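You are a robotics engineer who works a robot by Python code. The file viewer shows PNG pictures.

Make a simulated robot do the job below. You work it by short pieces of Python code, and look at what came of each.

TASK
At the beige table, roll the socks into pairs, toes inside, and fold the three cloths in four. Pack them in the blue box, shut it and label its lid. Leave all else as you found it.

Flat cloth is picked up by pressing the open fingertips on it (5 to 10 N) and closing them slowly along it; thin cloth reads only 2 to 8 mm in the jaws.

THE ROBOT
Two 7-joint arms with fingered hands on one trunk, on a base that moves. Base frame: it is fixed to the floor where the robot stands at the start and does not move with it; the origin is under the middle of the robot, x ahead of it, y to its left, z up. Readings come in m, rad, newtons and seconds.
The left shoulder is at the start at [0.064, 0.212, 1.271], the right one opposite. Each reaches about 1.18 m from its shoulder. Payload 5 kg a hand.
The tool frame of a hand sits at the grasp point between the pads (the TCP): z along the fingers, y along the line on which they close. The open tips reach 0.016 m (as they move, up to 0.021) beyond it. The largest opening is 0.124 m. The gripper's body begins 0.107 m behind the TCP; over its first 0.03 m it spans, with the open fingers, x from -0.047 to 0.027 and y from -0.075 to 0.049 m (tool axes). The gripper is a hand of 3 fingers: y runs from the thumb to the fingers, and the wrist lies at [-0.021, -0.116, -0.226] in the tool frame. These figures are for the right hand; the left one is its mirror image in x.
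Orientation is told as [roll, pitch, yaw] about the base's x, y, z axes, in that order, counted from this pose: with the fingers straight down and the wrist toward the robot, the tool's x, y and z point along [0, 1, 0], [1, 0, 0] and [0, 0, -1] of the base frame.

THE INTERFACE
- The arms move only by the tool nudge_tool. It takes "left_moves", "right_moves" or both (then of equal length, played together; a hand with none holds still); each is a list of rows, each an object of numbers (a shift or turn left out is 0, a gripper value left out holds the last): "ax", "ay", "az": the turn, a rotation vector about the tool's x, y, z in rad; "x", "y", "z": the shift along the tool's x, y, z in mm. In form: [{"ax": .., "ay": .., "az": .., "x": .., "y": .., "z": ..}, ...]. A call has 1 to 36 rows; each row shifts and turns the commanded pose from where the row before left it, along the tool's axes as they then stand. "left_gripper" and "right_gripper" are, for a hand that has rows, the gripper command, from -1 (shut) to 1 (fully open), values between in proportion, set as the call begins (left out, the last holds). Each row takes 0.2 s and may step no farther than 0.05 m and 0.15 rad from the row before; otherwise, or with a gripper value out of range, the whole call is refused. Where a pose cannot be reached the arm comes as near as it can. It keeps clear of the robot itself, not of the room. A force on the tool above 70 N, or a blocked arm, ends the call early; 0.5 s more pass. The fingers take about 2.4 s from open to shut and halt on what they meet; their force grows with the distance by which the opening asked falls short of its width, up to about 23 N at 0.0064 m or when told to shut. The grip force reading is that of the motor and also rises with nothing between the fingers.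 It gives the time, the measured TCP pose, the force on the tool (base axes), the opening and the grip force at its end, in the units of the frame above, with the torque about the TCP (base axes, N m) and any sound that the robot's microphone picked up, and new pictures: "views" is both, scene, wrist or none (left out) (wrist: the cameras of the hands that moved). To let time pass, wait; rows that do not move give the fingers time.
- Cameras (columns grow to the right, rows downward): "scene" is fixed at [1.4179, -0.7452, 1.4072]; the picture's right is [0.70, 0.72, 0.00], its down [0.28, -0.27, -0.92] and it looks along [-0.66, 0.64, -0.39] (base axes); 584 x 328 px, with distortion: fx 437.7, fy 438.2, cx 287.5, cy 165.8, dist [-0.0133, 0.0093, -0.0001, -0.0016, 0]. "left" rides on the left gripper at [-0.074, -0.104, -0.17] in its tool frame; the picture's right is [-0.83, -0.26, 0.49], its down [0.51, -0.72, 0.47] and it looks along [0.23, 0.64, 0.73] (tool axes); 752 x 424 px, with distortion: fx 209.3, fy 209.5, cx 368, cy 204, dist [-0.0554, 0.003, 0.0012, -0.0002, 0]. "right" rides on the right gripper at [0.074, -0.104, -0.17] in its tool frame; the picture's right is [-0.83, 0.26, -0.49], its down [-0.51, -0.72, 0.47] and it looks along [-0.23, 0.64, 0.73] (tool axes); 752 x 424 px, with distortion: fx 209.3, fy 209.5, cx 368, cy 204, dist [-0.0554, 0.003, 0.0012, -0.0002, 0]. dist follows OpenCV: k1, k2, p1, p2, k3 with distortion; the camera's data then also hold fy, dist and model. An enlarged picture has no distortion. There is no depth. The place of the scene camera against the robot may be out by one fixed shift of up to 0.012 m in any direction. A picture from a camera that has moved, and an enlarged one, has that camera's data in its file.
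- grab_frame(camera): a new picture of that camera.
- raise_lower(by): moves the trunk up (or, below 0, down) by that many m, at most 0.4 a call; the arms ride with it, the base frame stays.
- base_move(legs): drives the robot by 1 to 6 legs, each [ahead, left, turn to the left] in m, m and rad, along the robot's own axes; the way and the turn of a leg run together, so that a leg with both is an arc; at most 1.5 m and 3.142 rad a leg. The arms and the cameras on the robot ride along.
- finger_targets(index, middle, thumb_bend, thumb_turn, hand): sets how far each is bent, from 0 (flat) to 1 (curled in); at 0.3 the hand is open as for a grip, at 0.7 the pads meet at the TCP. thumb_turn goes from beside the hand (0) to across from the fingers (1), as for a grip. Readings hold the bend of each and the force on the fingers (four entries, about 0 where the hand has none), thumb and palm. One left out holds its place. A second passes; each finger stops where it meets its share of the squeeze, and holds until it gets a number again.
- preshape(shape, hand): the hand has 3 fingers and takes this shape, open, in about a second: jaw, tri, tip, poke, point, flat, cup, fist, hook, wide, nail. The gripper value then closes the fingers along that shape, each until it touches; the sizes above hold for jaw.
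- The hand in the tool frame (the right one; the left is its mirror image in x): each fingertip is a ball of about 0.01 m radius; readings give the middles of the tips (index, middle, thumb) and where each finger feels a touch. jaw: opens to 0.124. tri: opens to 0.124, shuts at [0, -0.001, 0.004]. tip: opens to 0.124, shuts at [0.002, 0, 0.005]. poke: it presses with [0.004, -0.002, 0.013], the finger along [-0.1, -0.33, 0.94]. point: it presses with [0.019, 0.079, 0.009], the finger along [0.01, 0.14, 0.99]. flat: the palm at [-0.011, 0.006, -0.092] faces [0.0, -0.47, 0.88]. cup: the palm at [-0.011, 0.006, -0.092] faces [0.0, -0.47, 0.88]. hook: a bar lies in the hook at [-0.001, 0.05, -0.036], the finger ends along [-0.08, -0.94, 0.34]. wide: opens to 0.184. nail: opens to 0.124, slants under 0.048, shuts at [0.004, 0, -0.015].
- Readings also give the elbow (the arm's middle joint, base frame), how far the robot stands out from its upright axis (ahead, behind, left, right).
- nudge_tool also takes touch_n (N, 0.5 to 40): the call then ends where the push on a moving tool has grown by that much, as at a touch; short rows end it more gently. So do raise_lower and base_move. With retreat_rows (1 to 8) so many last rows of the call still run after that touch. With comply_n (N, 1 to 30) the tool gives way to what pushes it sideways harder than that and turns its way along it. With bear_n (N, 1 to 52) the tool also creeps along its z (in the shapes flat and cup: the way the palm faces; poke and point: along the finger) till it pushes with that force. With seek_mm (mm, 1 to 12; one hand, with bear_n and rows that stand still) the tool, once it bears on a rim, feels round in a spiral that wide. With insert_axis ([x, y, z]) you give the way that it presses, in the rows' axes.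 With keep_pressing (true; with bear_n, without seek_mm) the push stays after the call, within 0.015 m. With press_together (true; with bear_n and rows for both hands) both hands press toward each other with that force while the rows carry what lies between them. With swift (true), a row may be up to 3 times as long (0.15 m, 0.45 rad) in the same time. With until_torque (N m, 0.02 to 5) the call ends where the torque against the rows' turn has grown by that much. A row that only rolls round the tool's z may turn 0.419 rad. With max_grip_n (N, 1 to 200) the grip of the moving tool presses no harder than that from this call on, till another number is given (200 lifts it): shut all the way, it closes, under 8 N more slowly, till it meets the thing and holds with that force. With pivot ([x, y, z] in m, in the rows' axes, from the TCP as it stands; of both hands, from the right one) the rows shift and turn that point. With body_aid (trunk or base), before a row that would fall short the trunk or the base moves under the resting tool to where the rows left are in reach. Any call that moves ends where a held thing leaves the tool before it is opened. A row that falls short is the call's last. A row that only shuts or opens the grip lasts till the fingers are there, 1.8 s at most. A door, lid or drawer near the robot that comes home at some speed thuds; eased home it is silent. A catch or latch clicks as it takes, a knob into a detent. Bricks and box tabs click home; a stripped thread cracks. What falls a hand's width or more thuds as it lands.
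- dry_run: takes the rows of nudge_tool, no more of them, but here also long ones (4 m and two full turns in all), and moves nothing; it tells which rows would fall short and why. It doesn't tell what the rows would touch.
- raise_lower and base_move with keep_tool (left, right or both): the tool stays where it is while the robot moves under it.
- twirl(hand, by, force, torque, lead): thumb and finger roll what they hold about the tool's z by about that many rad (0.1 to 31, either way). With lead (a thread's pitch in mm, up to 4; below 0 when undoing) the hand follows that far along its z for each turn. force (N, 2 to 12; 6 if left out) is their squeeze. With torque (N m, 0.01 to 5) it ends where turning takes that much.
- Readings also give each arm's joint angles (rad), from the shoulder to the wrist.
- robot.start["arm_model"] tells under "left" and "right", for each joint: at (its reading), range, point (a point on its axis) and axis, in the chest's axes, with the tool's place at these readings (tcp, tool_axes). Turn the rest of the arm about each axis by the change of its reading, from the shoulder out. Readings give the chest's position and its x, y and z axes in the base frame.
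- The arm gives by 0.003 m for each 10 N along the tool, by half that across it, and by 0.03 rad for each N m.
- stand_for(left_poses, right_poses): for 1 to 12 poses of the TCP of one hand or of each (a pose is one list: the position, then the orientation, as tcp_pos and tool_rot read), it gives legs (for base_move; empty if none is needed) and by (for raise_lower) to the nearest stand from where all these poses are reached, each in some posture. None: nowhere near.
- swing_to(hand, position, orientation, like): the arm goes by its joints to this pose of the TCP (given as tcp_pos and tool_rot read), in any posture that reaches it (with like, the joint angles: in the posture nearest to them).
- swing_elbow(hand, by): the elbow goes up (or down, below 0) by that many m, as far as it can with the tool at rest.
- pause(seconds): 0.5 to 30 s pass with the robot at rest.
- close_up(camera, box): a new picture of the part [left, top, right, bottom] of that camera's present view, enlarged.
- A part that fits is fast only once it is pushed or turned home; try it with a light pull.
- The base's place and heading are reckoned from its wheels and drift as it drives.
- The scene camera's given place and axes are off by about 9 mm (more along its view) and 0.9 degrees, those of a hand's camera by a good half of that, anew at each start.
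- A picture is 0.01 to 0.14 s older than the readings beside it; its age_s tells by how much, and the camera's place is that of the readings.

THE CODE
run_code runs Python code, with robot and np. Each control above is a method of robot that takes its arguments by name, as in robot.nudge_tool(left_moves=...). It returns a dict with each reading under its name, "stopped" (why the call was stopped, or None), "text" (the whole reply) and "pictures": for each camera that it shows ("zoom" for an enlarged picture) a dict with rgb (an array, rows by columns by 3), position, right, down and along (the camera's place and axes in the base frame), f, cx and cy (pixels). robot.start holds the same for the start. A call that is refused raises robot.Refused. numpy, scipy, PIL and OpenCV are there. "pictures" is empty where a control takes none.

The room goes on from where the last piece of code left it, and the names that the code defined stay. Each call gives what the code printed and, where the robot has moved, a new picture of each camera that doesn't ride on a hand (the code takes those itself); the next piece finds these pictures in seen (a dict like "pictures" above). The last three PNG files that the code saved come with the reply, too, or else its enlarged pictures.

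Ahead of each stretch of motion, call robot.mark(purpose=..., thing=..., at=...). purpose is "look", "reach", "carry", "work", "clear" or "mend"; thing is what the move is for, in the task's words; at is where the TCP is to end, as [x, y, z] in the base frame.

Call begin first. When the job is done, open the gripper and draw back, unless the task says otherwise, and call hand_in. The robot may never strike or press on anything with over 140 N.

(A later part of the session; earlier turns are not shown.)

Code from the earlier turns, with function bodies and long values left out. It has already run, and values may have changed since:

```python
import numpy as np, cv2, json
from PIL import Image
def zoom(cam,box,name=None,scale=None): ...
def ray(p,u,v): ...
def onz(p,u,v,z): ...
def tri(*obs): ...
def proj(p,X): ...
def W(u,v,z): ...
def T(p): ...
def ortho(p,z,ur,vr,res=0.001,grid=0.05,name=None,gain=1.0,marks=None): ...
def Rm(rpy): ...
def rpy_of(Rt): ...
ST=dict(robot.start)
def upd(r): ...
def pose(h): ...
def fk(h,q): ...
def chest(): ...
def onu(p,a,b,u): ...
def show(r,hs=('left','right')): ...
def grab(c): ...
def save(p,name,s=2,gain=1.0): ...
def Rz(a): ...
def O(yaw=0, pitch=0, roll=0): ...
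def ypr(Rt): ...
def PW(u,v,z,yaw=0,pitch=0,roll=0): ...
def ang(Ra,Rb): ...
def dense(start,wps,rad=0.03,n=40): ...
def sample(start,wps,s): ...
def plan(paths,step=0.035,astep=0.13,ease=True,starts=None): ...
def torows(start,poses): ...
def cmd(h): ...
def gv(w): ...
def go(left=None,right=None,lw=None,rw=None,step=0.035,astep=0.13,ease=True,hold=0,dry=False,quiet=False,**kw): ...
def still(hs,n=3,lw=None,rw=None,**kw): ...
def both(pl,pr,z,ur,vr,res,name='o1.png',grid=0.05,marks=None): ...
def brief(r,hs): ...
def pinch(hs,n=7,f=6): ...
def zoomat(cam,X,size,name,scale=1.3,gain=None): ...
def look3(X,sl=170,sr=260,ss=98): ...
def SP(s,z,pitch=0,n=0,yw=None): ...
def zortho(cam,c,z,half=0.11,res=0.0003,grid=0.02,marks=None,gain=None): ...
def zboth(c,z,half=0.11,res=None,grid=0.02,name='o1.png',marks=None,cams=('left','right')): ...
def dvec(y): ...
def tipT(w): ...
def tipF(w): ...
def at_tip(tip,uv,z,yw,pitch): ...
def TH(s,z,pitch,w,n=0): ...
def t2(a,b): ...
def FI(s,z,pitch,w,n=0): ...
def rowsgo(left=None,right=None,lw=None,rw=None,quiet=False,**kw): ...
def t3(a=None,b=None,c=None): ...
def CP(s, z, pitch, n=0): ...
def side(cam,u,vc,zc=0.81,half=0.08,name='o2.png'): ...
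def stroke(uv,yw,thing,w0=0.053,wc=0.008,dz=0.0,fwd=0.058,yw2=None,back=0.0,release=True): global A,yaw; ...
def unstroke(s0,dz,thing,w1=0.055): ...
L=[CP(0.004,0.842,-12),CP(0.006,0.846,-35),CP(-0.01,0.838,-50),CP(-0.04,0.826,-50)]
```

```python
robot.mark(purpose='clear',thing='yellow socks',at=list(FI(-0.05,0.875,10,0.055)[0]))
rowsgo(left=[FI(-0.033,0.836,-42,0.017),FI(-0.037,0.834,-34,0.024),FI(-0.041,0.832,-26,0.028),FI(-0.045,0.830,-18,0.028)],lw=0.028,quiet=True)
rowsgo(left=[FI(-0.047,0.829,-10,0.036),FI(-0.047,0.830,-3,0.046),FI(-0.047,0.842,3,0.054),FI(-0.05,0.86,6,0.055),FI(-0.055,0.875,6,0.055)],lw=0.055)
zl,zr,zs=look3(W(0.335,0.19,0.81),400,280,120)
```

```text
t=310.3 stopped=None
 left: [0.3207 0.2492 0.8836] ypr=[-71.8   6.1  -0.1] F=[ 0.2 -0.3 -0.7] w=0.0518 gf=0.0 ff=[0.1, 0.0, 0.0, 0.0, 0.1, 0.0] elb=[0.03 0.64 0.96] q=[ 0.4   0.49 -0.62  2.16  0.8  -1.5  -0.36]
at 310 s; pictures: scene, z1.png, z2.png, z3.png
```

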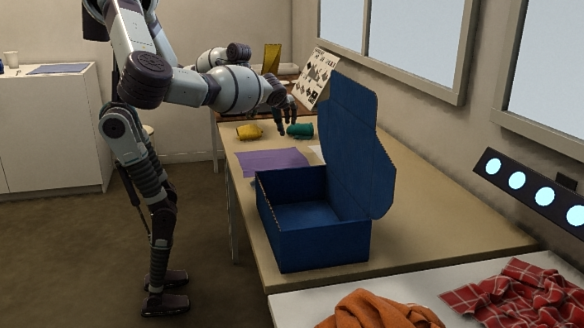

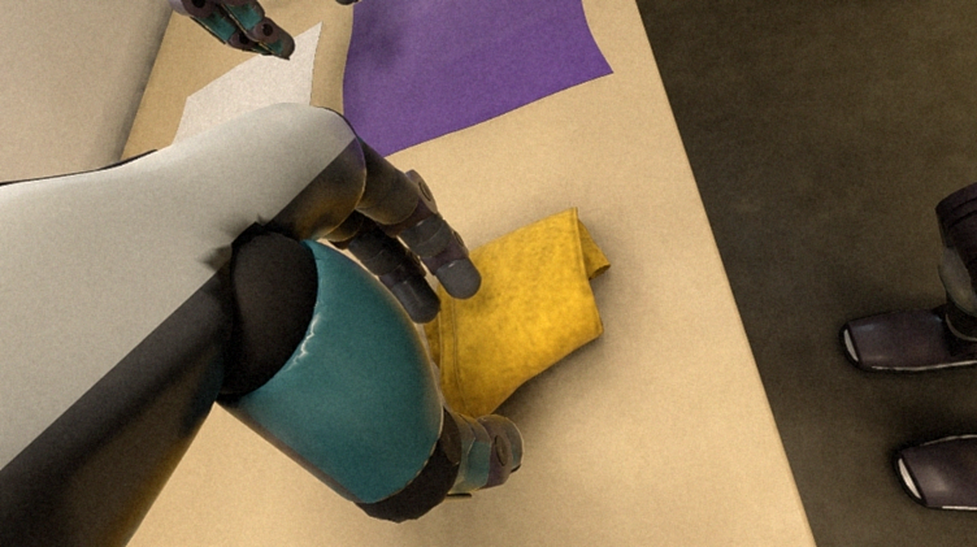

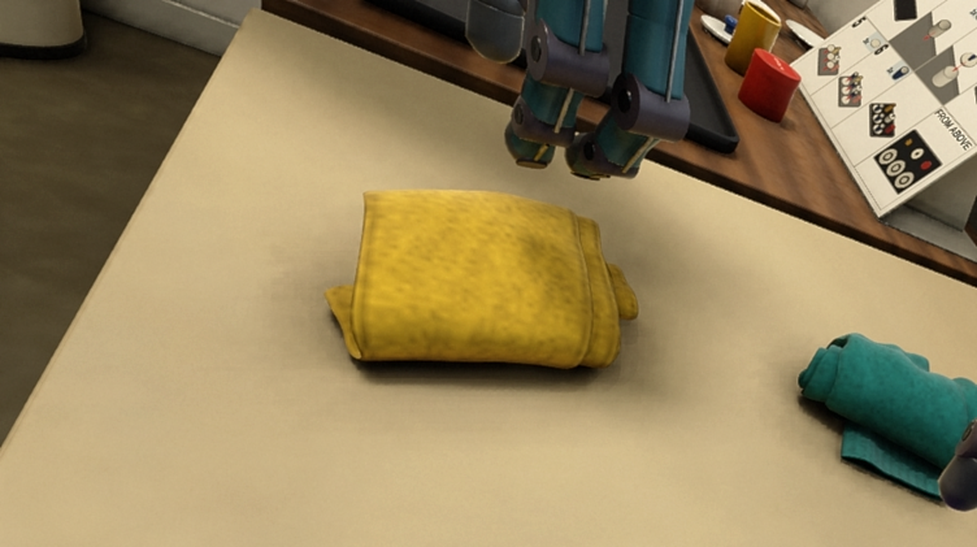

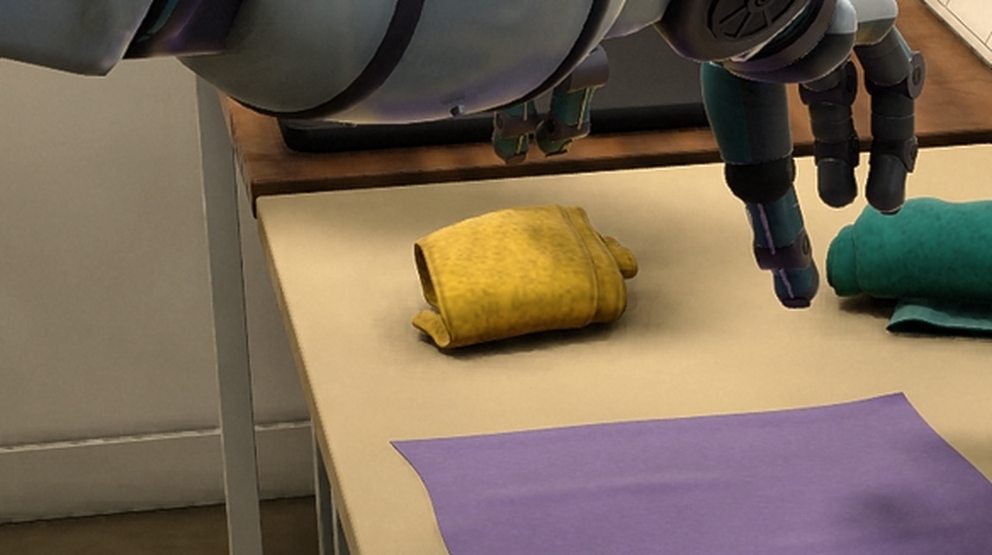

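```python
pl=grab('left'); pr=grab('right'); ps=grab('scene')
save(pl,'l.png',1.6,1.3); save(pr,'r.png',1.6); save(ps,'s.png',2)
for k in ('left_poses',): pass
def tp(p): return list(p[0])+list(rpy_of(p[1]))
print(ST.keys())
```

```text
dict_keys(['stopped', 'text', 't', 'left_tcp_pos', 'left_tool_rot', 'left_contact_force', 'left_ft_torque', 'left_gripper_width', 'left_gripper_force', 'left_shape', 'left_bend', 'left_finger forces', 'left_fingertips', 'left_joint angles', 'left_elbow', 'right_tcp_pos', 'right_tool_rot', 'right_contact_force', 'right_ft_torque', 'right_gripper_width', 'right_gripper_force', 'right_shape', 'right_bend', 'right_finger forces', 'right_fingertips', 'right_joint angles', 'right_elbow', 'trunk travel left (down, up)', 'robot x, y, heading', 'stands out', 'chest position', 'chest axes', 'pictures', 'arm_model', "left joints allow a turn about the tool's z of", "right joints allow a turn about the tool's z of", 'stopped in row 6 (left hand)', 'left_mean force', 'right_mean force', 'right_touch', 'stopped in row 4 (right hand)'])
at 310 s; pictures: l.png, r.png, s.png
```

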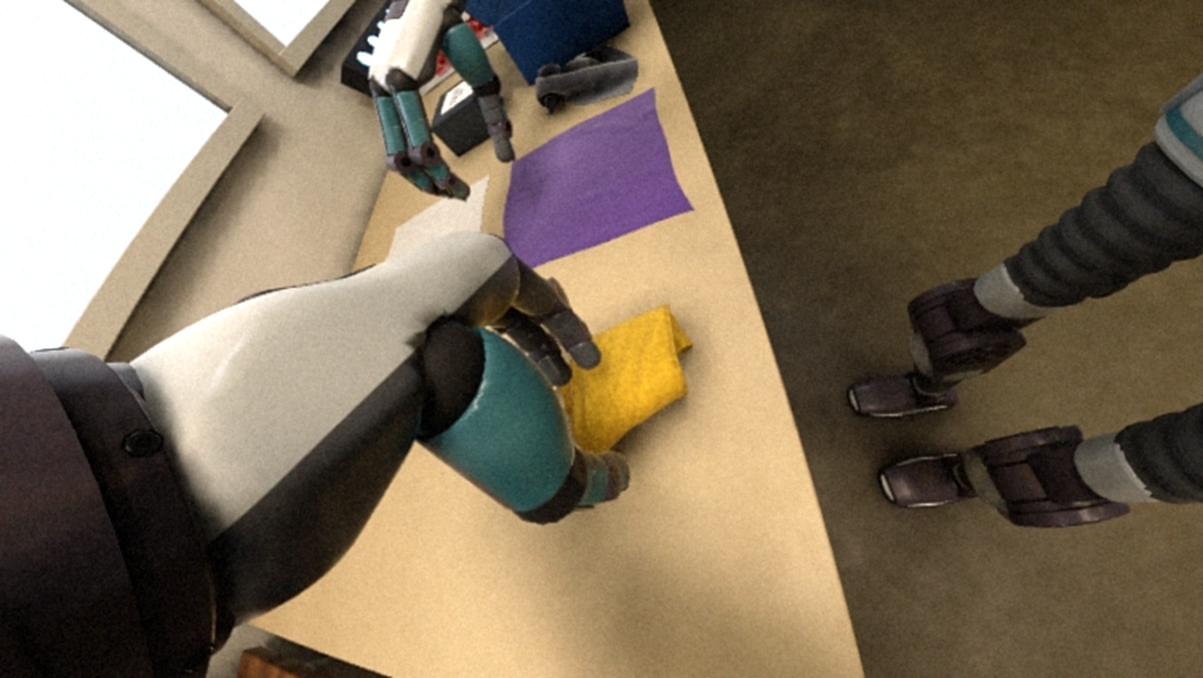

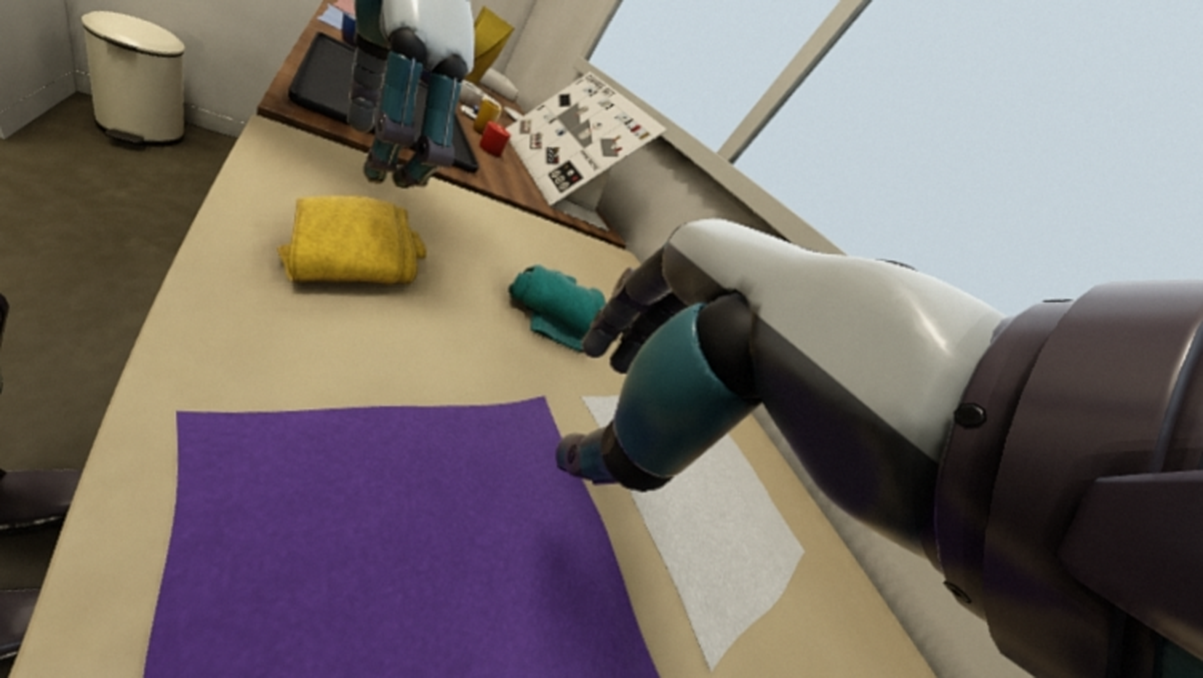

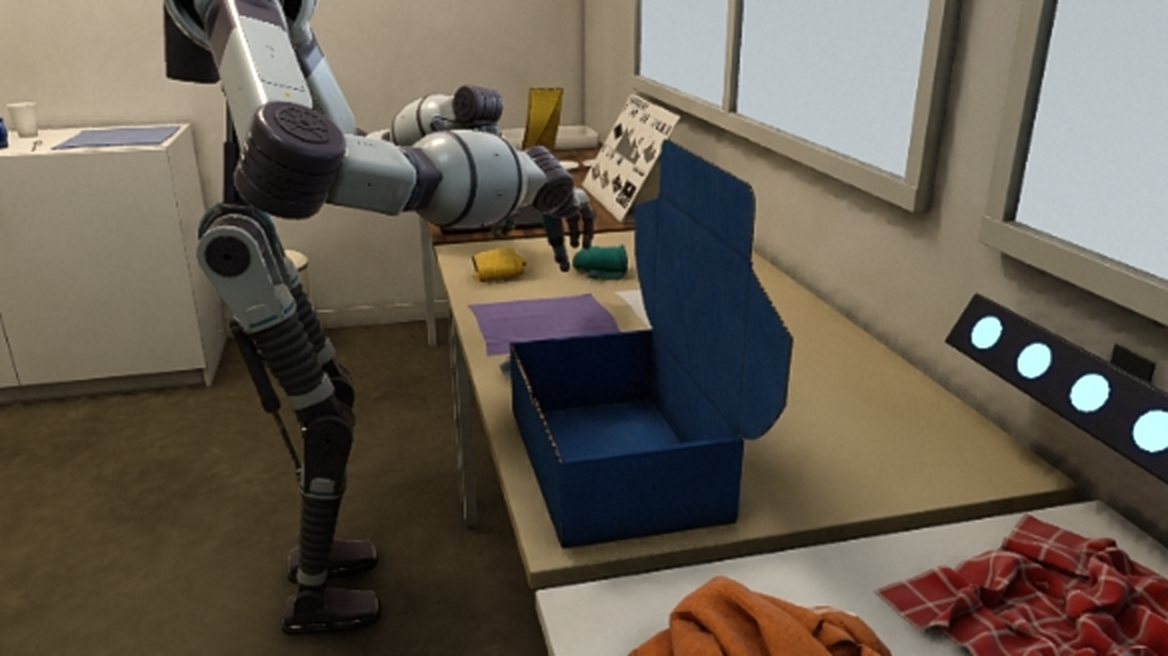

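```python
for nm,px,z in [('FR bottom',(563,547),0.78),('BR bottom',(737,521),0.78),('FR rim',(562,462),0.895),('FL rim',(511,344),0.895),('BL rim',(651,331),0.895),('BR rim',(742,440),0.895)]:
    print(nm,T(onz(ps,px[0]/2,px[1]/2,z)))
for nm,px in [('BL bottom',(531,86)),('FL bottom',(629,26)),('purple NL',(693,210)),('purple NR',(655,88)),('purple FR',(514,160)),('white NR',(487,176))]:
    print(nm,T(onz(pl,px[0]/1.6,px[1]/1.6,0.7845)))
for nm,px in [('purple NL',(177,411)),('purple FL',(545,396)),('white NL',(582,397)),('white NR',(711,669)),('white FR',(804,551))]:
    print(nm,T(onz(pr,px[0]/1.6,px[1]/1.6,0.778)))
for nm,px in [('flap tip top',(636,207)),('flap mid',(634,250)),('lid TL',(663,143))]:
    print(nm,[T(onu(ps,px[0]/2,px[1]/2,u)).round(3) for u in (0.46,0.48,0.50)])
print(ST['robot x, y, heading'],T([ST['robot x, y, heading'][0],ST['robot x, y, heading'][1],0]),np.degrees(ST['robot x, y, heading'][2]),ST['stands out'],ST['trunk travel left (down, up)'])
```

```text
FR bottom [ 0.2669 -0.7724  0.78  ]
BR bottom [ 0.486  -0.7731  0.78  ]
FR rim [ 0.2663 -0.7723  0.895 ]
FL rim [ 0.2684 -0.4311  0.895 ]
BL rim [ 0.484  -0.4331  0.895 ]
BR rim [ 0.4825 -0.775   0.895 ]
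BL bottom [ 0.4675 -0.4294  0.7845]
FL bottom [ 0.2538 -0.4323  0.7845]
purple NL [0.2335 0.0449 0.7845]
purple NR [ 0.2392 -0.2019  0.7845]
purple FR [ 0.4898 -0.2084  0.7845]
white NR [ 0.5498 -0.2052  0.7845]
purple NL [0.232  0.0409 0.778 ]
purple FL [0.4881 0.0442 0.778 ]
white NL [0.5373 0.0409 0.778 ]
white NR [ 0.5423 -0.2089  0.778 ]
white FR [ 0.7905 -0.2056  0.778 ]
flap tip top [array([ 0.46 , -0.417,  1.085]), array([ 0.48 , -0.355,  1.068]), array([ 0.5  , -0.293,  1.052])]
flap mid [array([ 0.46 , -0.412,  1.019]), array([ 0.48 , -0.35 ,  0.999]), array([ 0.5  , -0.288,  0.978])]
lid TL [array([ 0.46 , -0.523,  1.197]), array([ 0.48 , -0.466,  1.186]), array([ 0.5  , -0.41 ,  1.175])]
[-0.252, 0.0111, 1.047] [-0.1183  0.2228  0.    ] 59.98868115019719 [0.61, 0.26, 0.51, 0.73] [-0.557, 0.007]
at 310 s; pictures: none, as the robot has not moved
```

```python
robot.mark(purpose='reach',thing='purple cloth: far corners',at=list(W(0.475,-0.182,0.84)))
r=upd(robot.base_move(legs=[[0,-0.22,0]])); brief(r,['left','right'])
print(T([ST['robot x, y, heading'][0],ST['robot x, y, heading'][1],0]),np.degrees(ST['robot x, y, heading'][2]))
L=[PW(0.40,0.05,0.87,-45,3),PW(0.47,0.018,0.85,-12,0)]
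R=[PW(0.45,-0.215,0.875,35,-9),PW(0.47,-0.182,0.845,12,0)]
go(left=L,right=R,dry=True)
```

```text
t=312.9 stopped=None
 left: [0.3226 0.0329 0.8838] ypr=[-72.    6.1   0. ] F=[ 0.1 -0.3 -0.5] w=0.0518 gf=0.2 ff=[0.1, 0.0, 0.1, 0.1, 0.0, 0.1] elb=[0.03 0.42 0.96] q=[ 0.4   0.49 -0.62  2.16  0.8  -1.5  -0.36]
 right: [ 0.4304 -0.2462  0.8917] ypr=[ 54.9 -17.6  -0.2] F=[0.8 0.1 0.6] w=0.0529 gf=0.0 ff=[0.0, 0.1, 0.1, 0.0, 0.0, 0.1] elb=[-0.02 -0.63  1.17] q=[ 0.39  1.14 -0.66  1.96  1.58 -0.53 -0.68] 
[-0.1093  0.0036  0.    ] 59.47301913457945
10 rows: every row is in reach
left fingertips at the last pose, as now bent (base frame): [[0.255, 0.435, 0.845], [0.237, 0.451, 0.845], [0.198, 0.385, 0.846]]
right fingertips at the last pose, as now bent (base frame): [[0.399, 0.35, 0.84], [0.422, 0.343, 0.84], [0.384, 0.276, 0.841]]
at 313 s; pictures: scene
```

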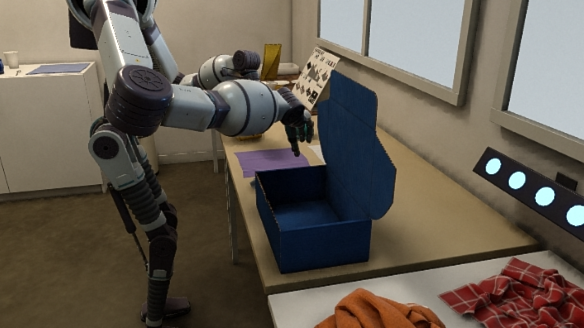

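```python
go(left=L,right=R,lw=0.04,rw=0.04)
pl=grab('left'); pr=grab('right')
save(pl,'l.png',1.4,1.3); save(pr,'r.png',1.4)
a=ortho(pl,0.786,(0.18,0.84),(-0.48,0.14),0.001,0.05,None,1.2); b=ortho(pr,0.7795,(0.18,0.84),(-0.48,0.14),0.001,0.05,None,1.1)
Image.fromarray(np.hstack([a,b])).save('o1.png')
```

```text
t=315.4 stopped=None
 left: [0.4697 0.0168 0.8497] ypr=[-12.1   0.1   0.1] F=[ 0.8 -0.7 -0.4] w=0.0411 gf=0.1 ff=[0.0, 0.0, 0.0, 0.0, 0.1, 0.0] elb=[0.02 0.3  0.92] q=[ 0.35  0.2  -0.53  1.96  0.06 -1.42  0.38]
 right: [ 0.4701 -0.1836  0.845 ] ypr=[11.8  0.   0.1] F=[ 0.  -1.4  0. ] w=0.04 gf=0.1 ff=[0.1, 0.1, 0.0, 0.0, 0.0, 0.0] elb=[ 0.02 -0.51  1.02] q=[ 0.41  0.72 -0.6   2.01  0.41 -1.19  0.58] 
  err left [-0.3 -1.2 -0.3] 0.2
  err right [ 0.1 -1.6  0. ] 0.3
at 315 s; pictures: scene, l.png, r.png, o1.png
```

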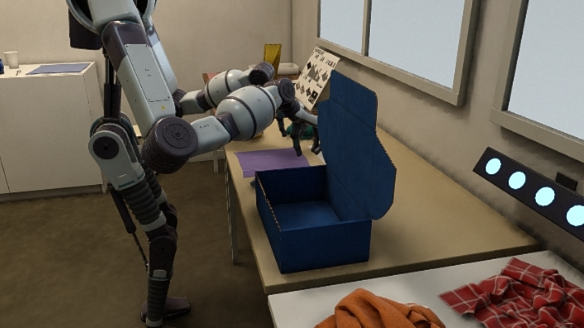

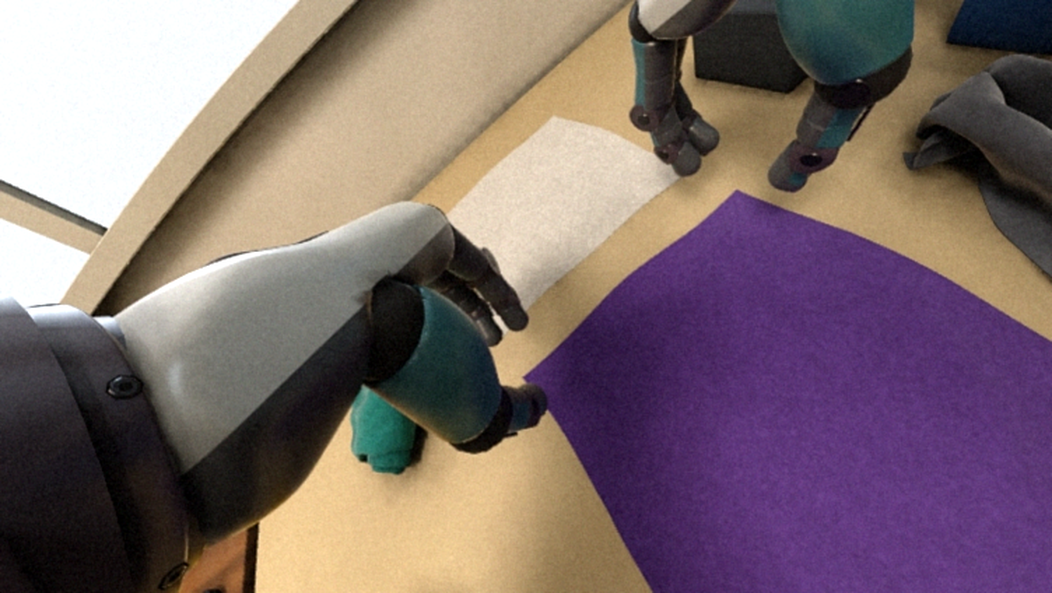

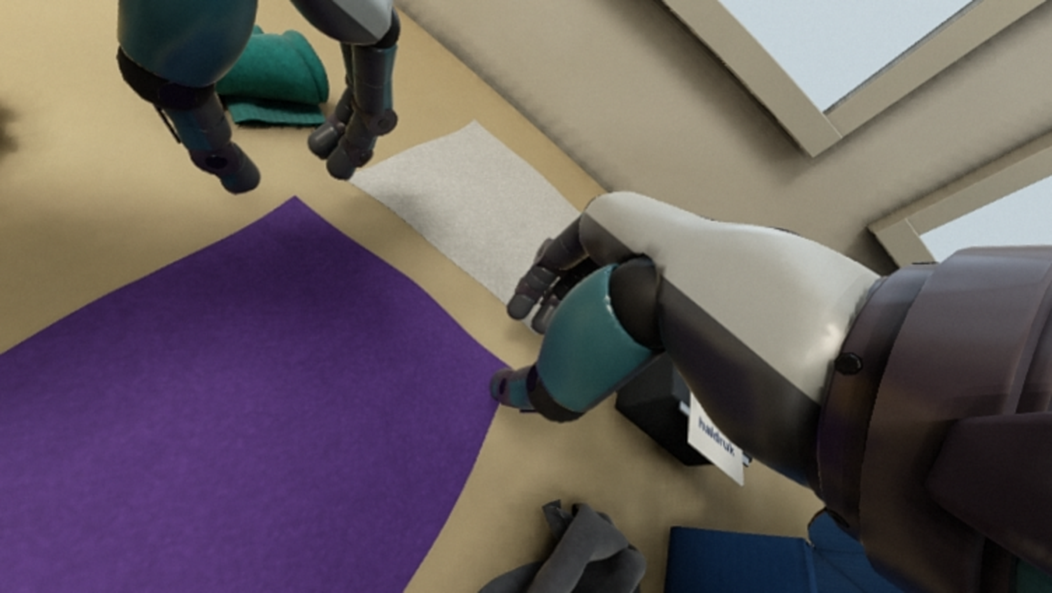

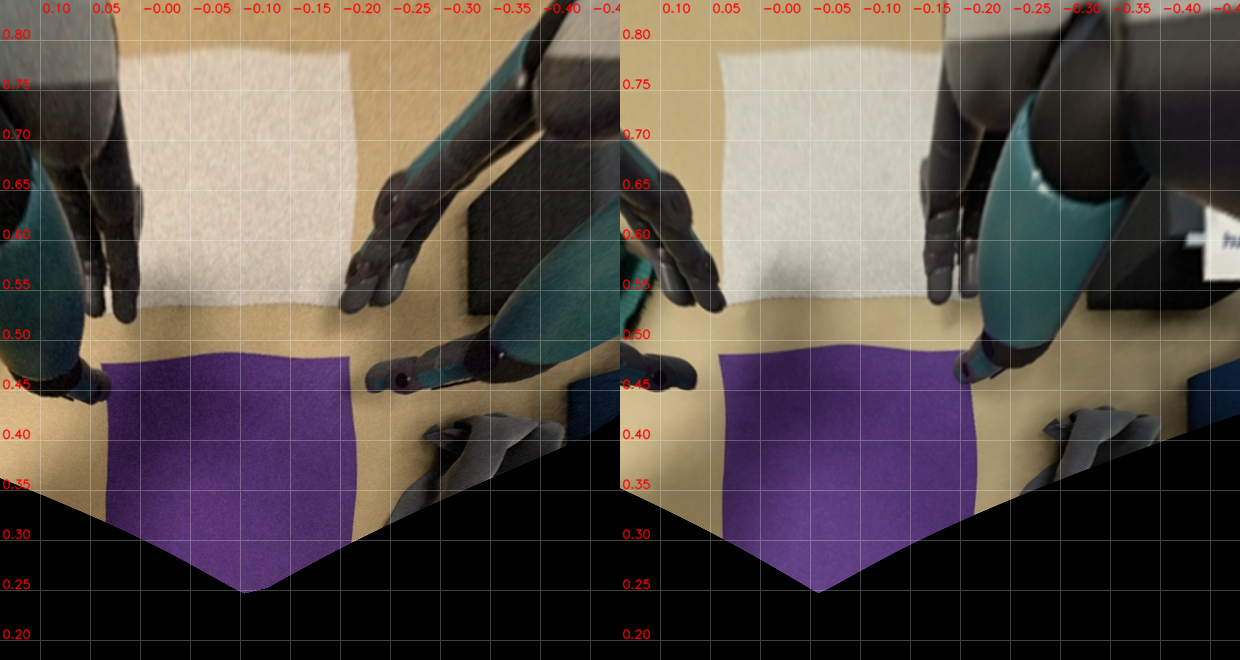

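```python
robot.mark(purpose='reach',thing='purple cloth: far corners',at=list(W(0.471,-0.186,0.793)))
go(left=[PW(0.460,0.014,0.815,-12,0),PW(0.460,0.014,0.8005,-12,0)],right=[PW(0.471,-0.186,0.81,12,0),PW(0.471,-0.186,0.794,12,0)],lw=0.035,rw=0.035,step=[0.02,0.008],quiet=True)
robot.mark(purpose='work',thing='purple cloth: pinch the far corners',at=list(W(0.471,-0.186,0.793)))
pinch(['left','right'],n=5,f=6)
robot.mark(purpose='work',thing='purple cloth: first fold',at=list(W(0.255,-0.186,0.805)))
go(left=[PW(0.448,0.014,0.845,-12,0)],right=[PW(0.459,-0.186,0.839,12,0)],step=0.02)
zl=zoomat('left',W(0.46,-0.17,0.82),260,'z1.png'); zr=zoomat('right',W(0.45,0.0,0.82),260,'z2.png'); zs=zoomat('scene',W(0.38,-0.08,0.8),130,'z3.png',1.7)
```

```text
t=317.4 stopped=None
 left: [0.4605 0.0137 0.7997] ypr=[-12.2  -0.3   0.1] F=[ 1.1 -0.1  7.6] w=0.034 gf=0.0 ff=[0.9, 0.0, 0.1, 0.0, 0.9, 0.0] elb=[-0.    0.3   0.91] q=[ 0.3   0.21 -0.54  1.9   0.02 -1.3   0.39]
 right: [ 0.47   -0.1856  0.7936] ypr=[12.   0.1  0.1] F=[ 0.1 -1.8  7.7] w=0.0366 gf=0.0 ff=[0.6, 0.0, 0.1, 0.0, 6.4, 0.0] elb=[ 0.01 -0.5   1.01] q=[ 0.37  0.7  -0.62  1.92  0.37 -1.09  0.56] 
t=318.9 stopped=None
 left: [0.4601 0.0138 0.7999] ypr=[-12.2  -0.1   0.1] F=[ 0.3 -1.2  6.1] w=0.0 gf=0.1 ff=[0.0, 0.0, 0.0, 0.1, 4.0, 0.0] elb=[-0.    0.3   0.91] q=[ 0.3   0.21 -0.54  1.9   0.02 -1.31  0.39]
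 right: [ 0.4705 -0.1856  0.7948] ypr=[12.   0.2  0.1] F=[-1.  -1.5  4.9] w=0.0052 gf=0.1 ff=[0.0, 0.0, 0.0, 0.0, 3.7, 0.0] elb=[ 0.01 -0.5   1.01] q=[ 0.37  0.7  -0.62  1.92  0.37 -1.1   0.56] 
t=321.2 stopped=None
 left: [0.4485 0.0135 0.8424] ypr=[-11.7   0.    0.1] F=[ 0.9 -0.7 -0.5] w=0.0 gf=23.1 ff=[0.1, 0.0, 0.0, 0.0, 0.0, 0.1] elb=[-0.    0.29  0.91] q=[ 0.3   0.2  -0.53  1.99  0.02 -1.42  0.39]
 right: [ 0.4596 -0.1862  0.8358] ypr=[12.4  0.   0. ] F=[ 0.3 -1.3 -0.2] w=0.0 gf=23.1 ff=[0.1, 0.0, 0.0, 0.0, 0.0, 0.0] elb=[ 0.01 -0.51  1.02] q=[ 0.38  0.73 -0.6   2.02  0.4  -1.17  0.57] 
  err left [ 0.5 -0.5 -2.6] 0.3
  err right [ 0.6 -0.2 -3.2] 0.4
at 324 s; pictures: scene, z1.png, z2.png, z3.png
```

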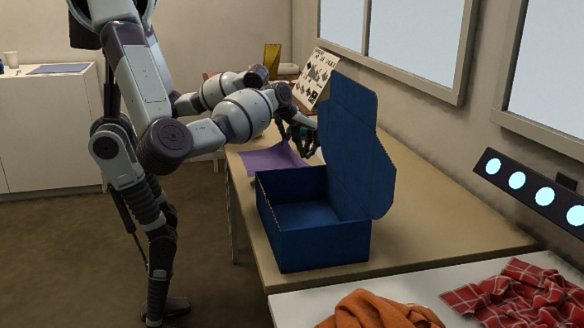

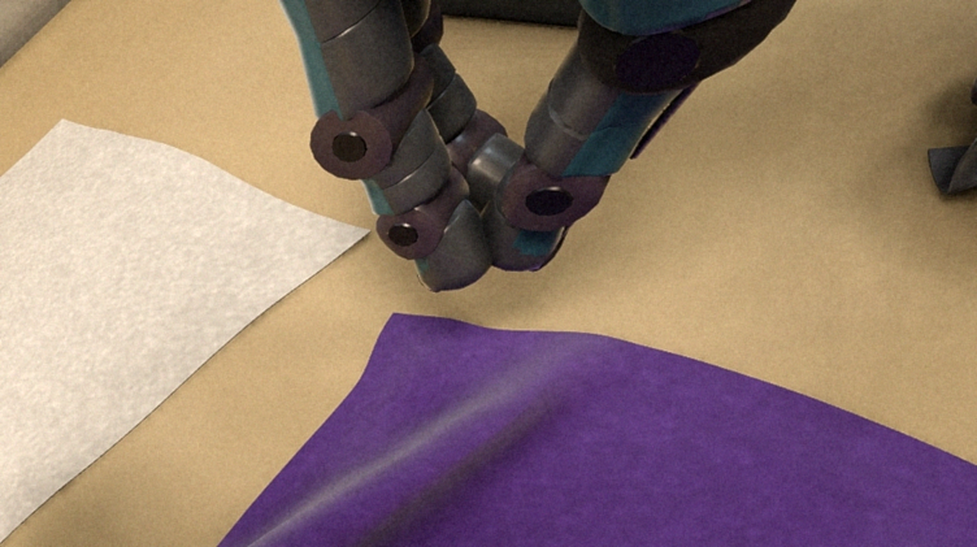

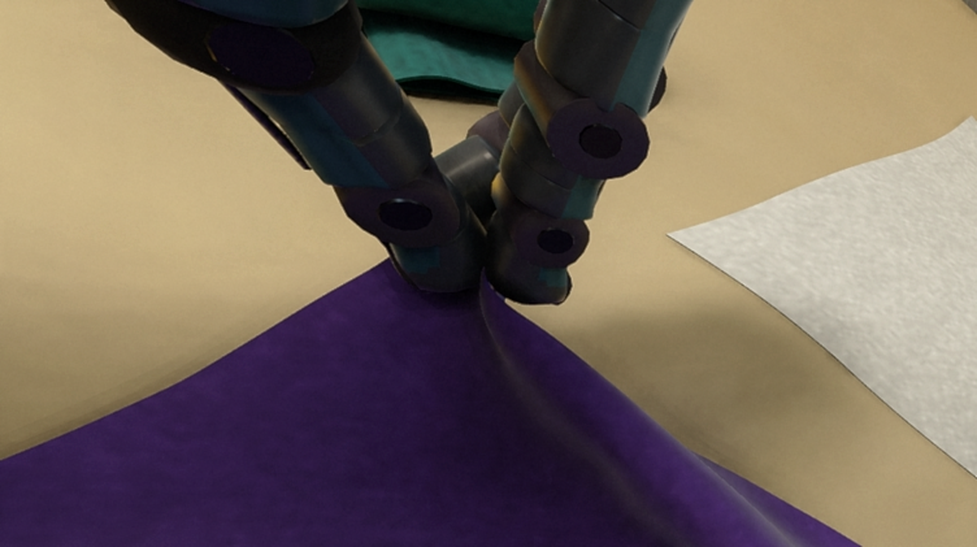

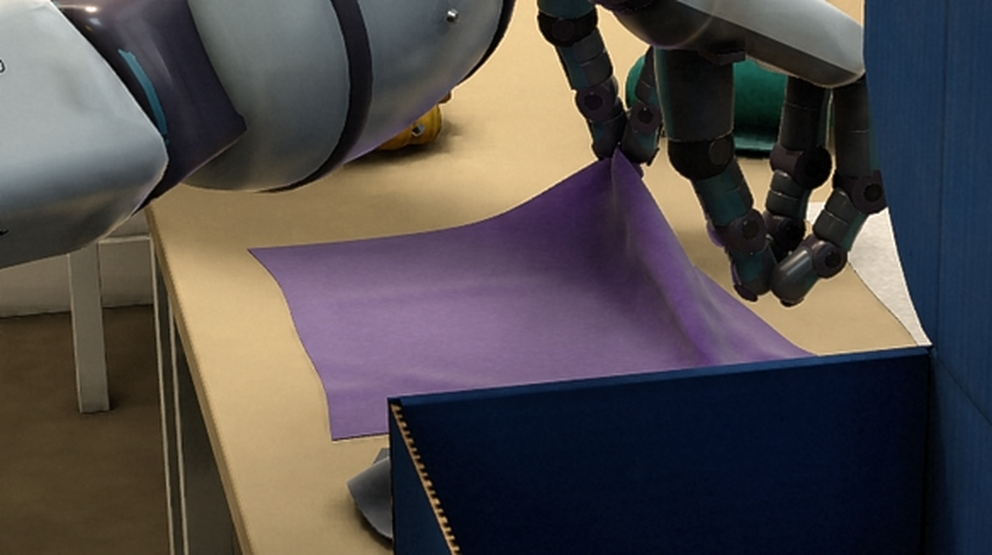

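```python
zboth((0.45,-0.10),0.783,0.16,grid=0.02)
pr=grab('right'); save(pr,'r.png',1.4)
```

```text
at 329 s; pictures: o1.png, r.png
```

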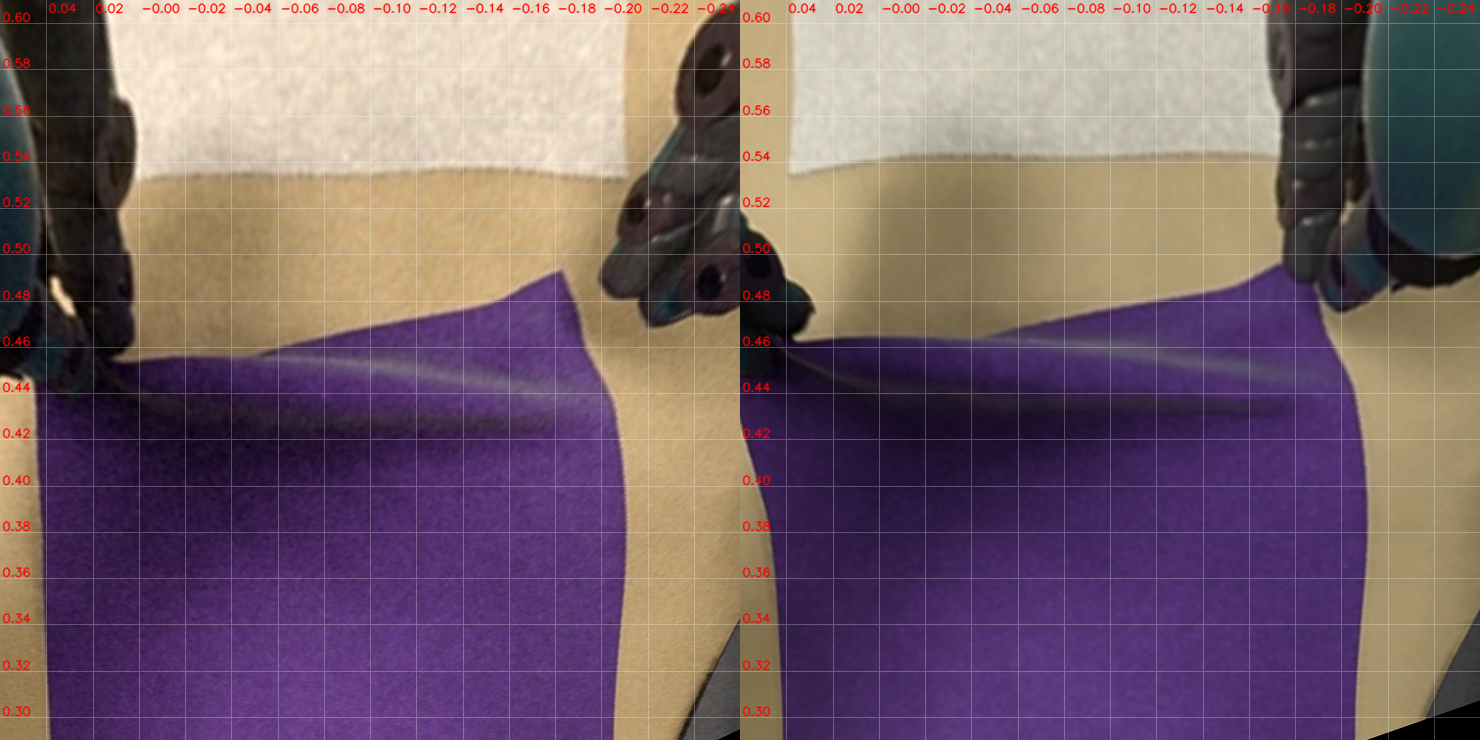

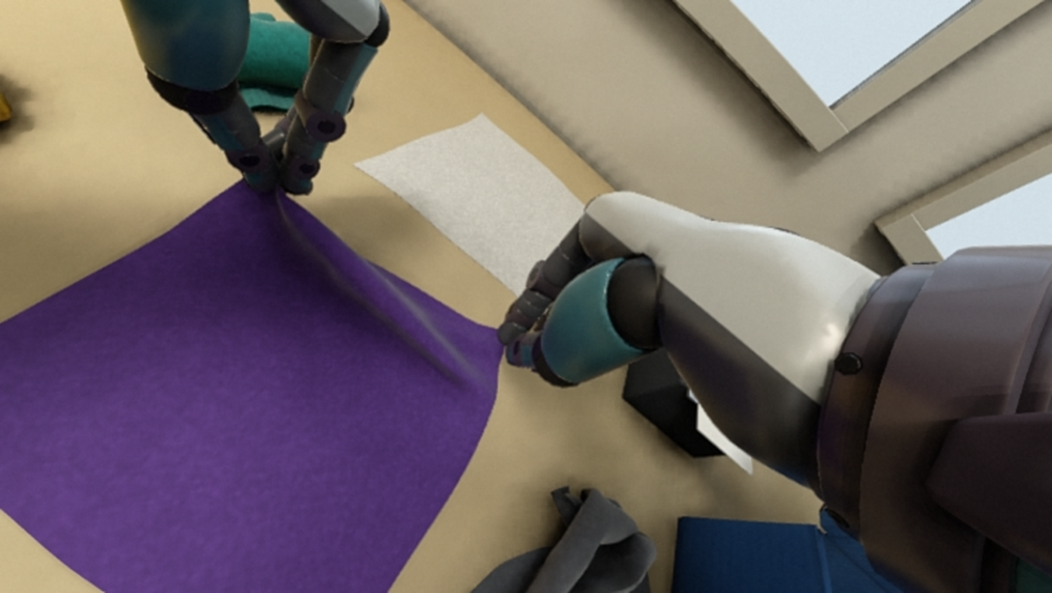

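```python
robot.mark(purpose='mend',thing='purple cloth: far right corner',at=list(W(0.453,-0.178,0.793)))
go(right=[PW(0.453,-0.178,0.812,12,1.5),PW(0.453,-0.178,0.794,12,1.5)],rw=0.04,step=[0.008,0.008],quiet=True)
pinch(['right'],n=6,f=9)
go(right=[PW(0.447,-0.180,0.836,12,0)],step=0.02)
zl=zoomat('left',W(0.46,-0.17,0.82),260,'z1.png'); zr=zoomat('right',W(0.45,0.0,0.82),260,'z2.png'); zs=zoomat('scene',W(0.38,-0.08,0.8),130,'z3.png',1.7)
```

```text
t=332.3 stopped=None
 right: [ 0.4538 -0.1774  0.7941] ypr=[11.9  0.8  0. ] F=[ 0.3 -1.3  8.9] w=0.0407 gf=0.0 ff=[3.6, 0.0, 0.0, 0.0, 0.1, 0.0] elb=[ 0.  -0.5  1. ] q=[ 0.35  0.7  -0.62  1.96  0.35 -1.13  0.57] 
t=334.4 stopped=None
 right: [ 0.4544 -0.1774  0.7943] ypr=[11.9  0.8  0. ] F=[ 2.6 -0.9  9.9] w=0.0037 gf=0.1 ff=[4.3, 0.0, 0.0, 0.0, 0.0, 0.0] elb=[ 0.  -0.5  1. ] q=[ 0.35  0.7  -0.62  1.96  0.35 -1.12  0.58] 
t=336.0 stopped=None
 right: [ 0.4457 -0.1803  0.8317] ypr=[11.9  0.7 -0. ] F=[-0.1 -0.5 -0.4] w=0.0 gf=23.1 ff=[0.0, 0.0, 0.1, 0.0, 0.1, 0.1] elb=[ 0.   -0.51  1.01] q=[ 0.36  0.72 -0.6   2.04  0.38 -1.19  0.59] 
  err right [-1.3 -0.3 -4.3] 0.7
at 339 s; pictures: scene, z1.png, z2.png, z3.png
```

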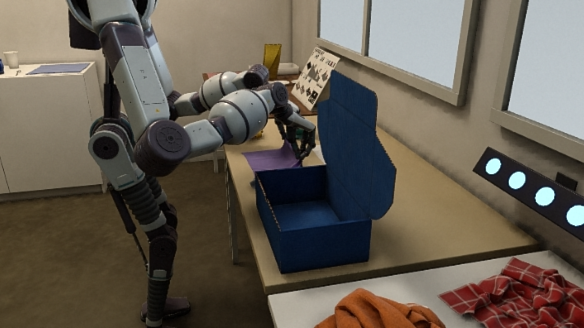

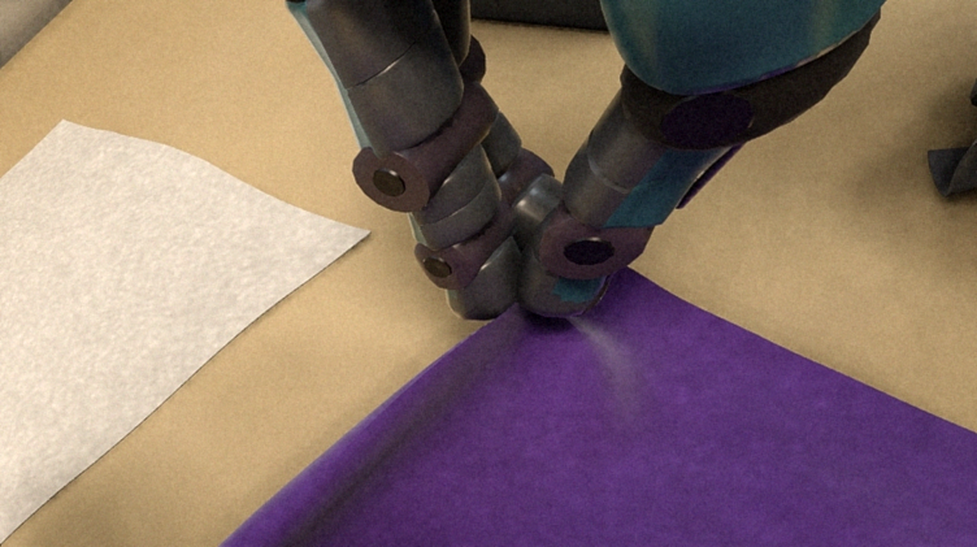

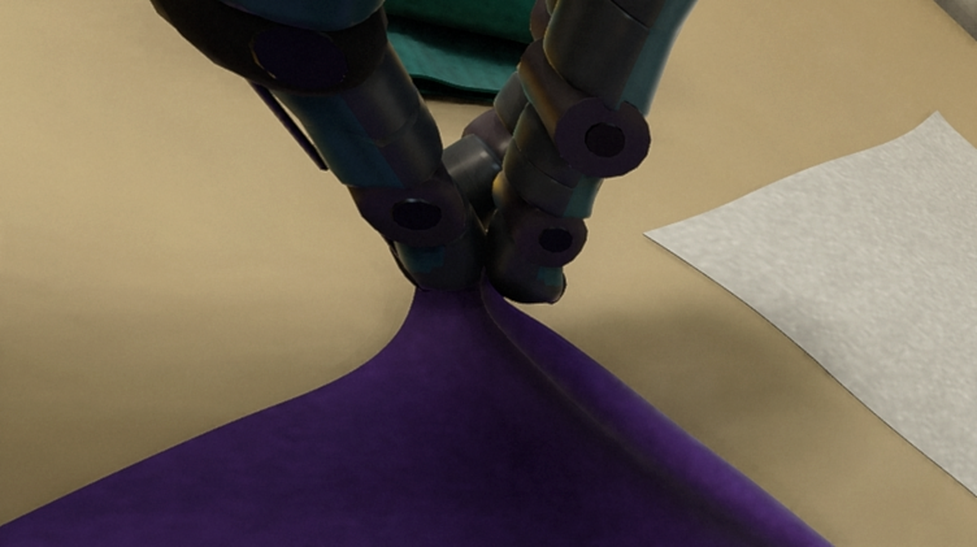

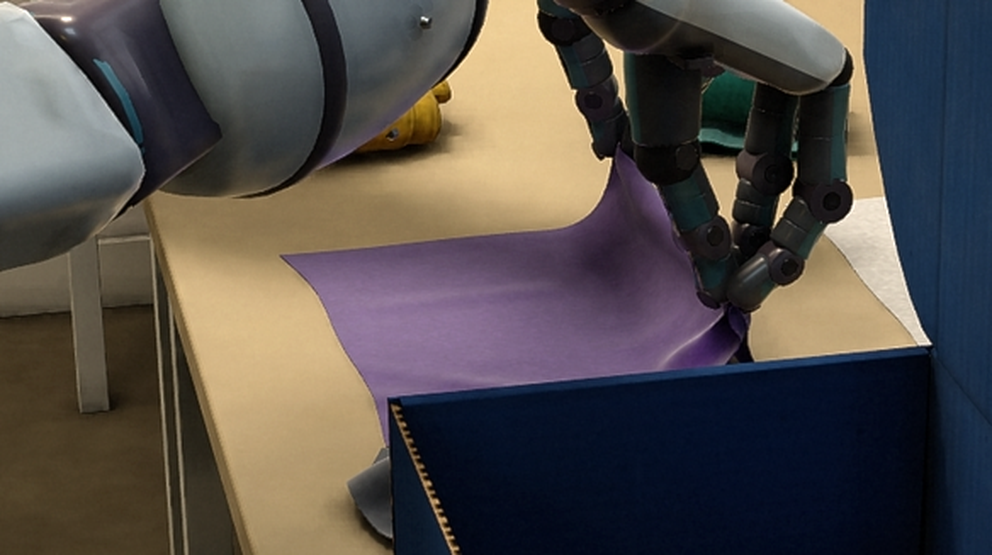

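```python
robot.mark(purpose='work',thing='purple cloth: first fold',at=list(W(0.29,-0.182,0.805)))
go(left=[PW(0.415,0.014,0.868,-12,-3),PW(0.37,0.014,0.878,-12,-8)],right=[PW(0.415,-0.183,0.862,12,-3),PW(0.37,-0.184,0.872,12,-8)],step=0.025)
zboth((0.34,-0.085),0.783,0.17,grid=0.02)
zs=zoomat('scene',W(0.38,-0.08,0.8),130,'z3.png',1.7)
```

```text
t=340.7 stopped=None
 left: [0.3703 0.0139 0.8782] ypr=[-11.7  -7.8  -0.2] F=[ 0.9 -0.9 -0.2] w=0.0 gf=22.8 ff=[0.1, 0.0, 0.0, 0.0, 0.0, 0.1] elb=[-0.08  0.32  0.9 ] q=[ 0.13  0.26 -0.57  2.24 -0.11 -1.36  0.44]
 right: [ 0.3705 -0.1833  0.8726] ypr=[12.2 -8.3 -0.1] F=[ 0.4 -1.1  0.2] w=0.0 gf=22.4 ff=[0.0, 0.0, 0.0, 0.1, 0.0, 0.0] elb=[-0.08 -0.55  1.04] q=[ 0.12  0.83 -0.51  2.29  0.2  -1.1   0.71] 
  err left [ 0.3 -0.1  0.2] 0.3
  err right [0.5 0.7 0.6] 0.4
at 344 s; pictures: scene, o1.png, z3.png
```

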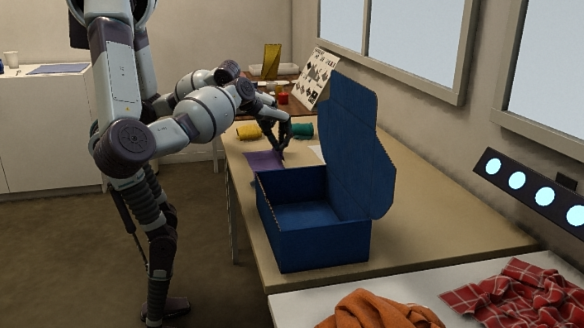

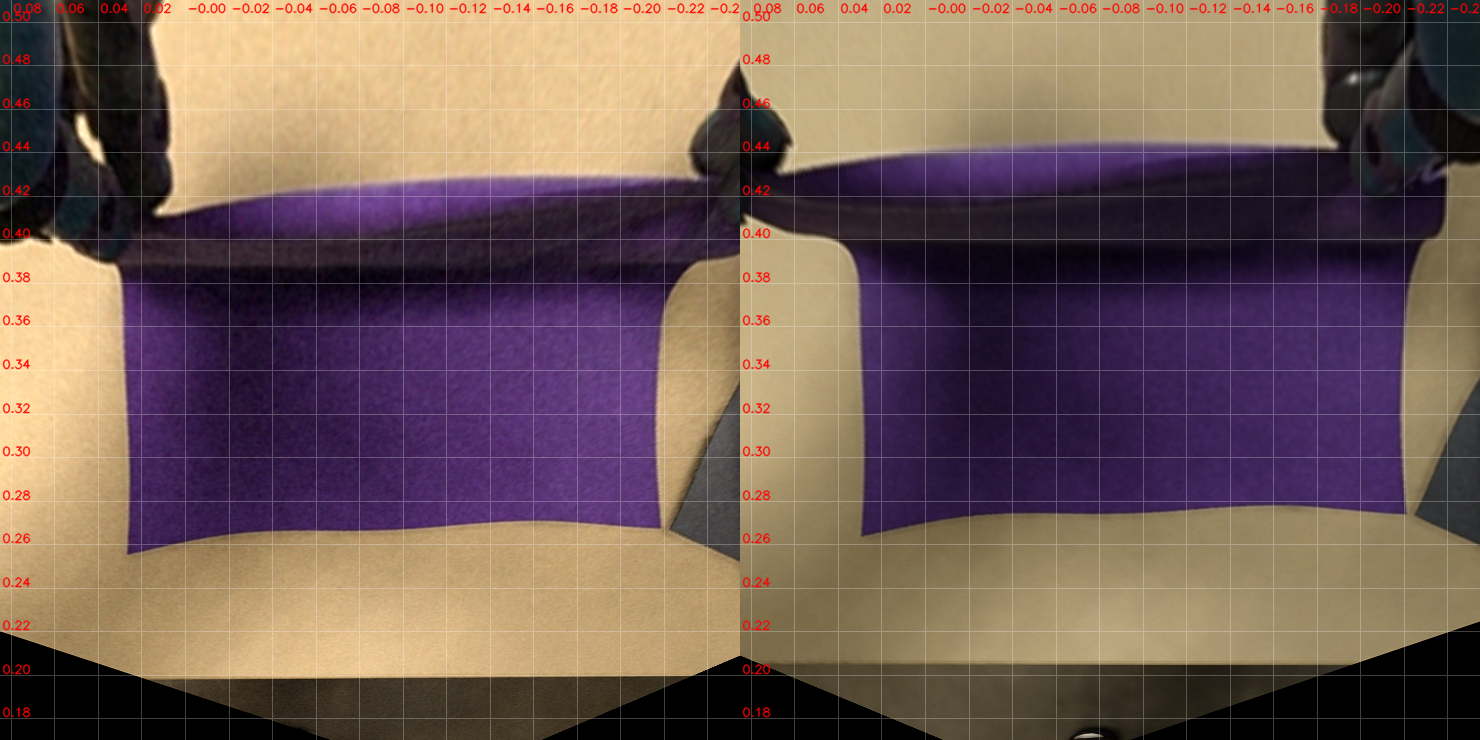

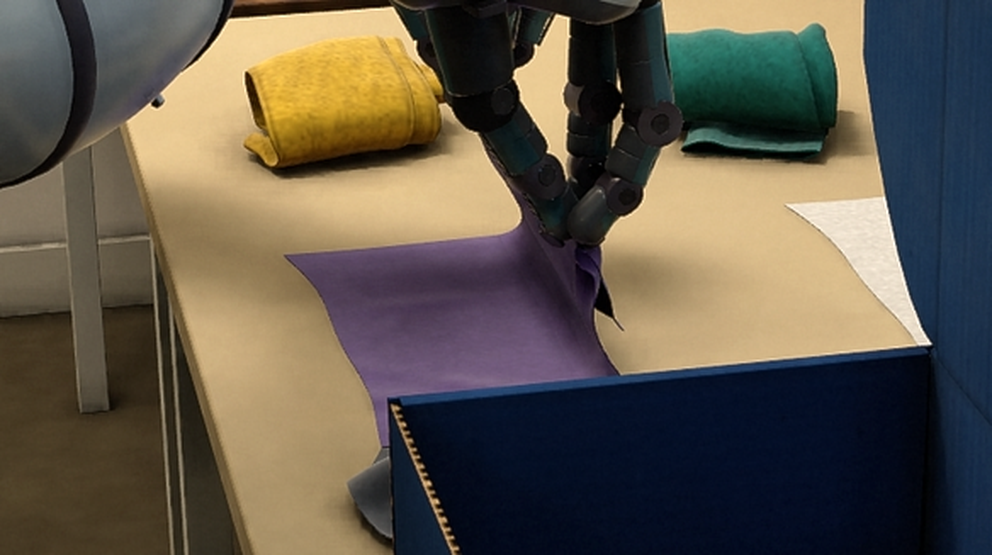

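```python
L=[PW(0.32,0.008,0.852,-12,-18),PW(0.275,0.004,0.814,-12,-28)]
R=[PW(0.335,-0.191,0.846,12,-18),PW(0.300,-0.197,0.808,12,-28)]
go(left=L,right=R,dry=True)
go(left=L,right=R,step=0.018)
zl=zoomat('left',W(0.33,-0.15,0.79),330,'z1.png',gain=1.8); zr=zoomat('right',W(0.32,-0.02,0.79),330,'z2.png',gain=1.8); zs=zoomat('scene',W(0.35,-0.08,0.8),130,'z3.png',1.7)
```

```text
5 rows: every row is in reach
left fingertips at the last pose, as now bent (base frame): [[0.147, 0.235, 0.811], [0.127, 0.252, 0.811], [0.132, 0.233, 0.805]]
right fingertips at the last pose, as now bent (base frame): [[0.321, 0.168, 0.806], [0.337, 0.155, 0.804], [0.322, 0.152, 0.801]]
t=349.3 stopped=None
 left: [0.2753 0.0041 0.8136] ypr=[-12.4 -28.1   0.1] F=[ 1.2 -2.1 -0.7] w=0.0 gf=22.7 ff=[0.1, 0.0, 0.1, 0.1, 0.0, 0.1] elb=[-0.27  0.34  0.94] q=[-0.29  0.3  -0.6   2.22 -0.66 -0.7   0.71]
 right: [ 0.2997 -0.1972  0.8082] ypr=[ 12.2 -27.7  -0.2] F=[0.7 0.8 1.3] w=0.0 gf=23.5 ff=[0.0, 0.0, 0.0, 0.1, 0.0, 0.0] elb=[-0.26 -0.51  1.03] q=[-0.37  0.7  -0.31  2.23 -0.44 -0.52  0.93] 
  err left [ 0.3  0.1 -0.4] 0.4
  err right [-0.3 -0.2  0.2] 0.3
at 349 s; pictures: scene, z1.png, z2.png, z3.png
```

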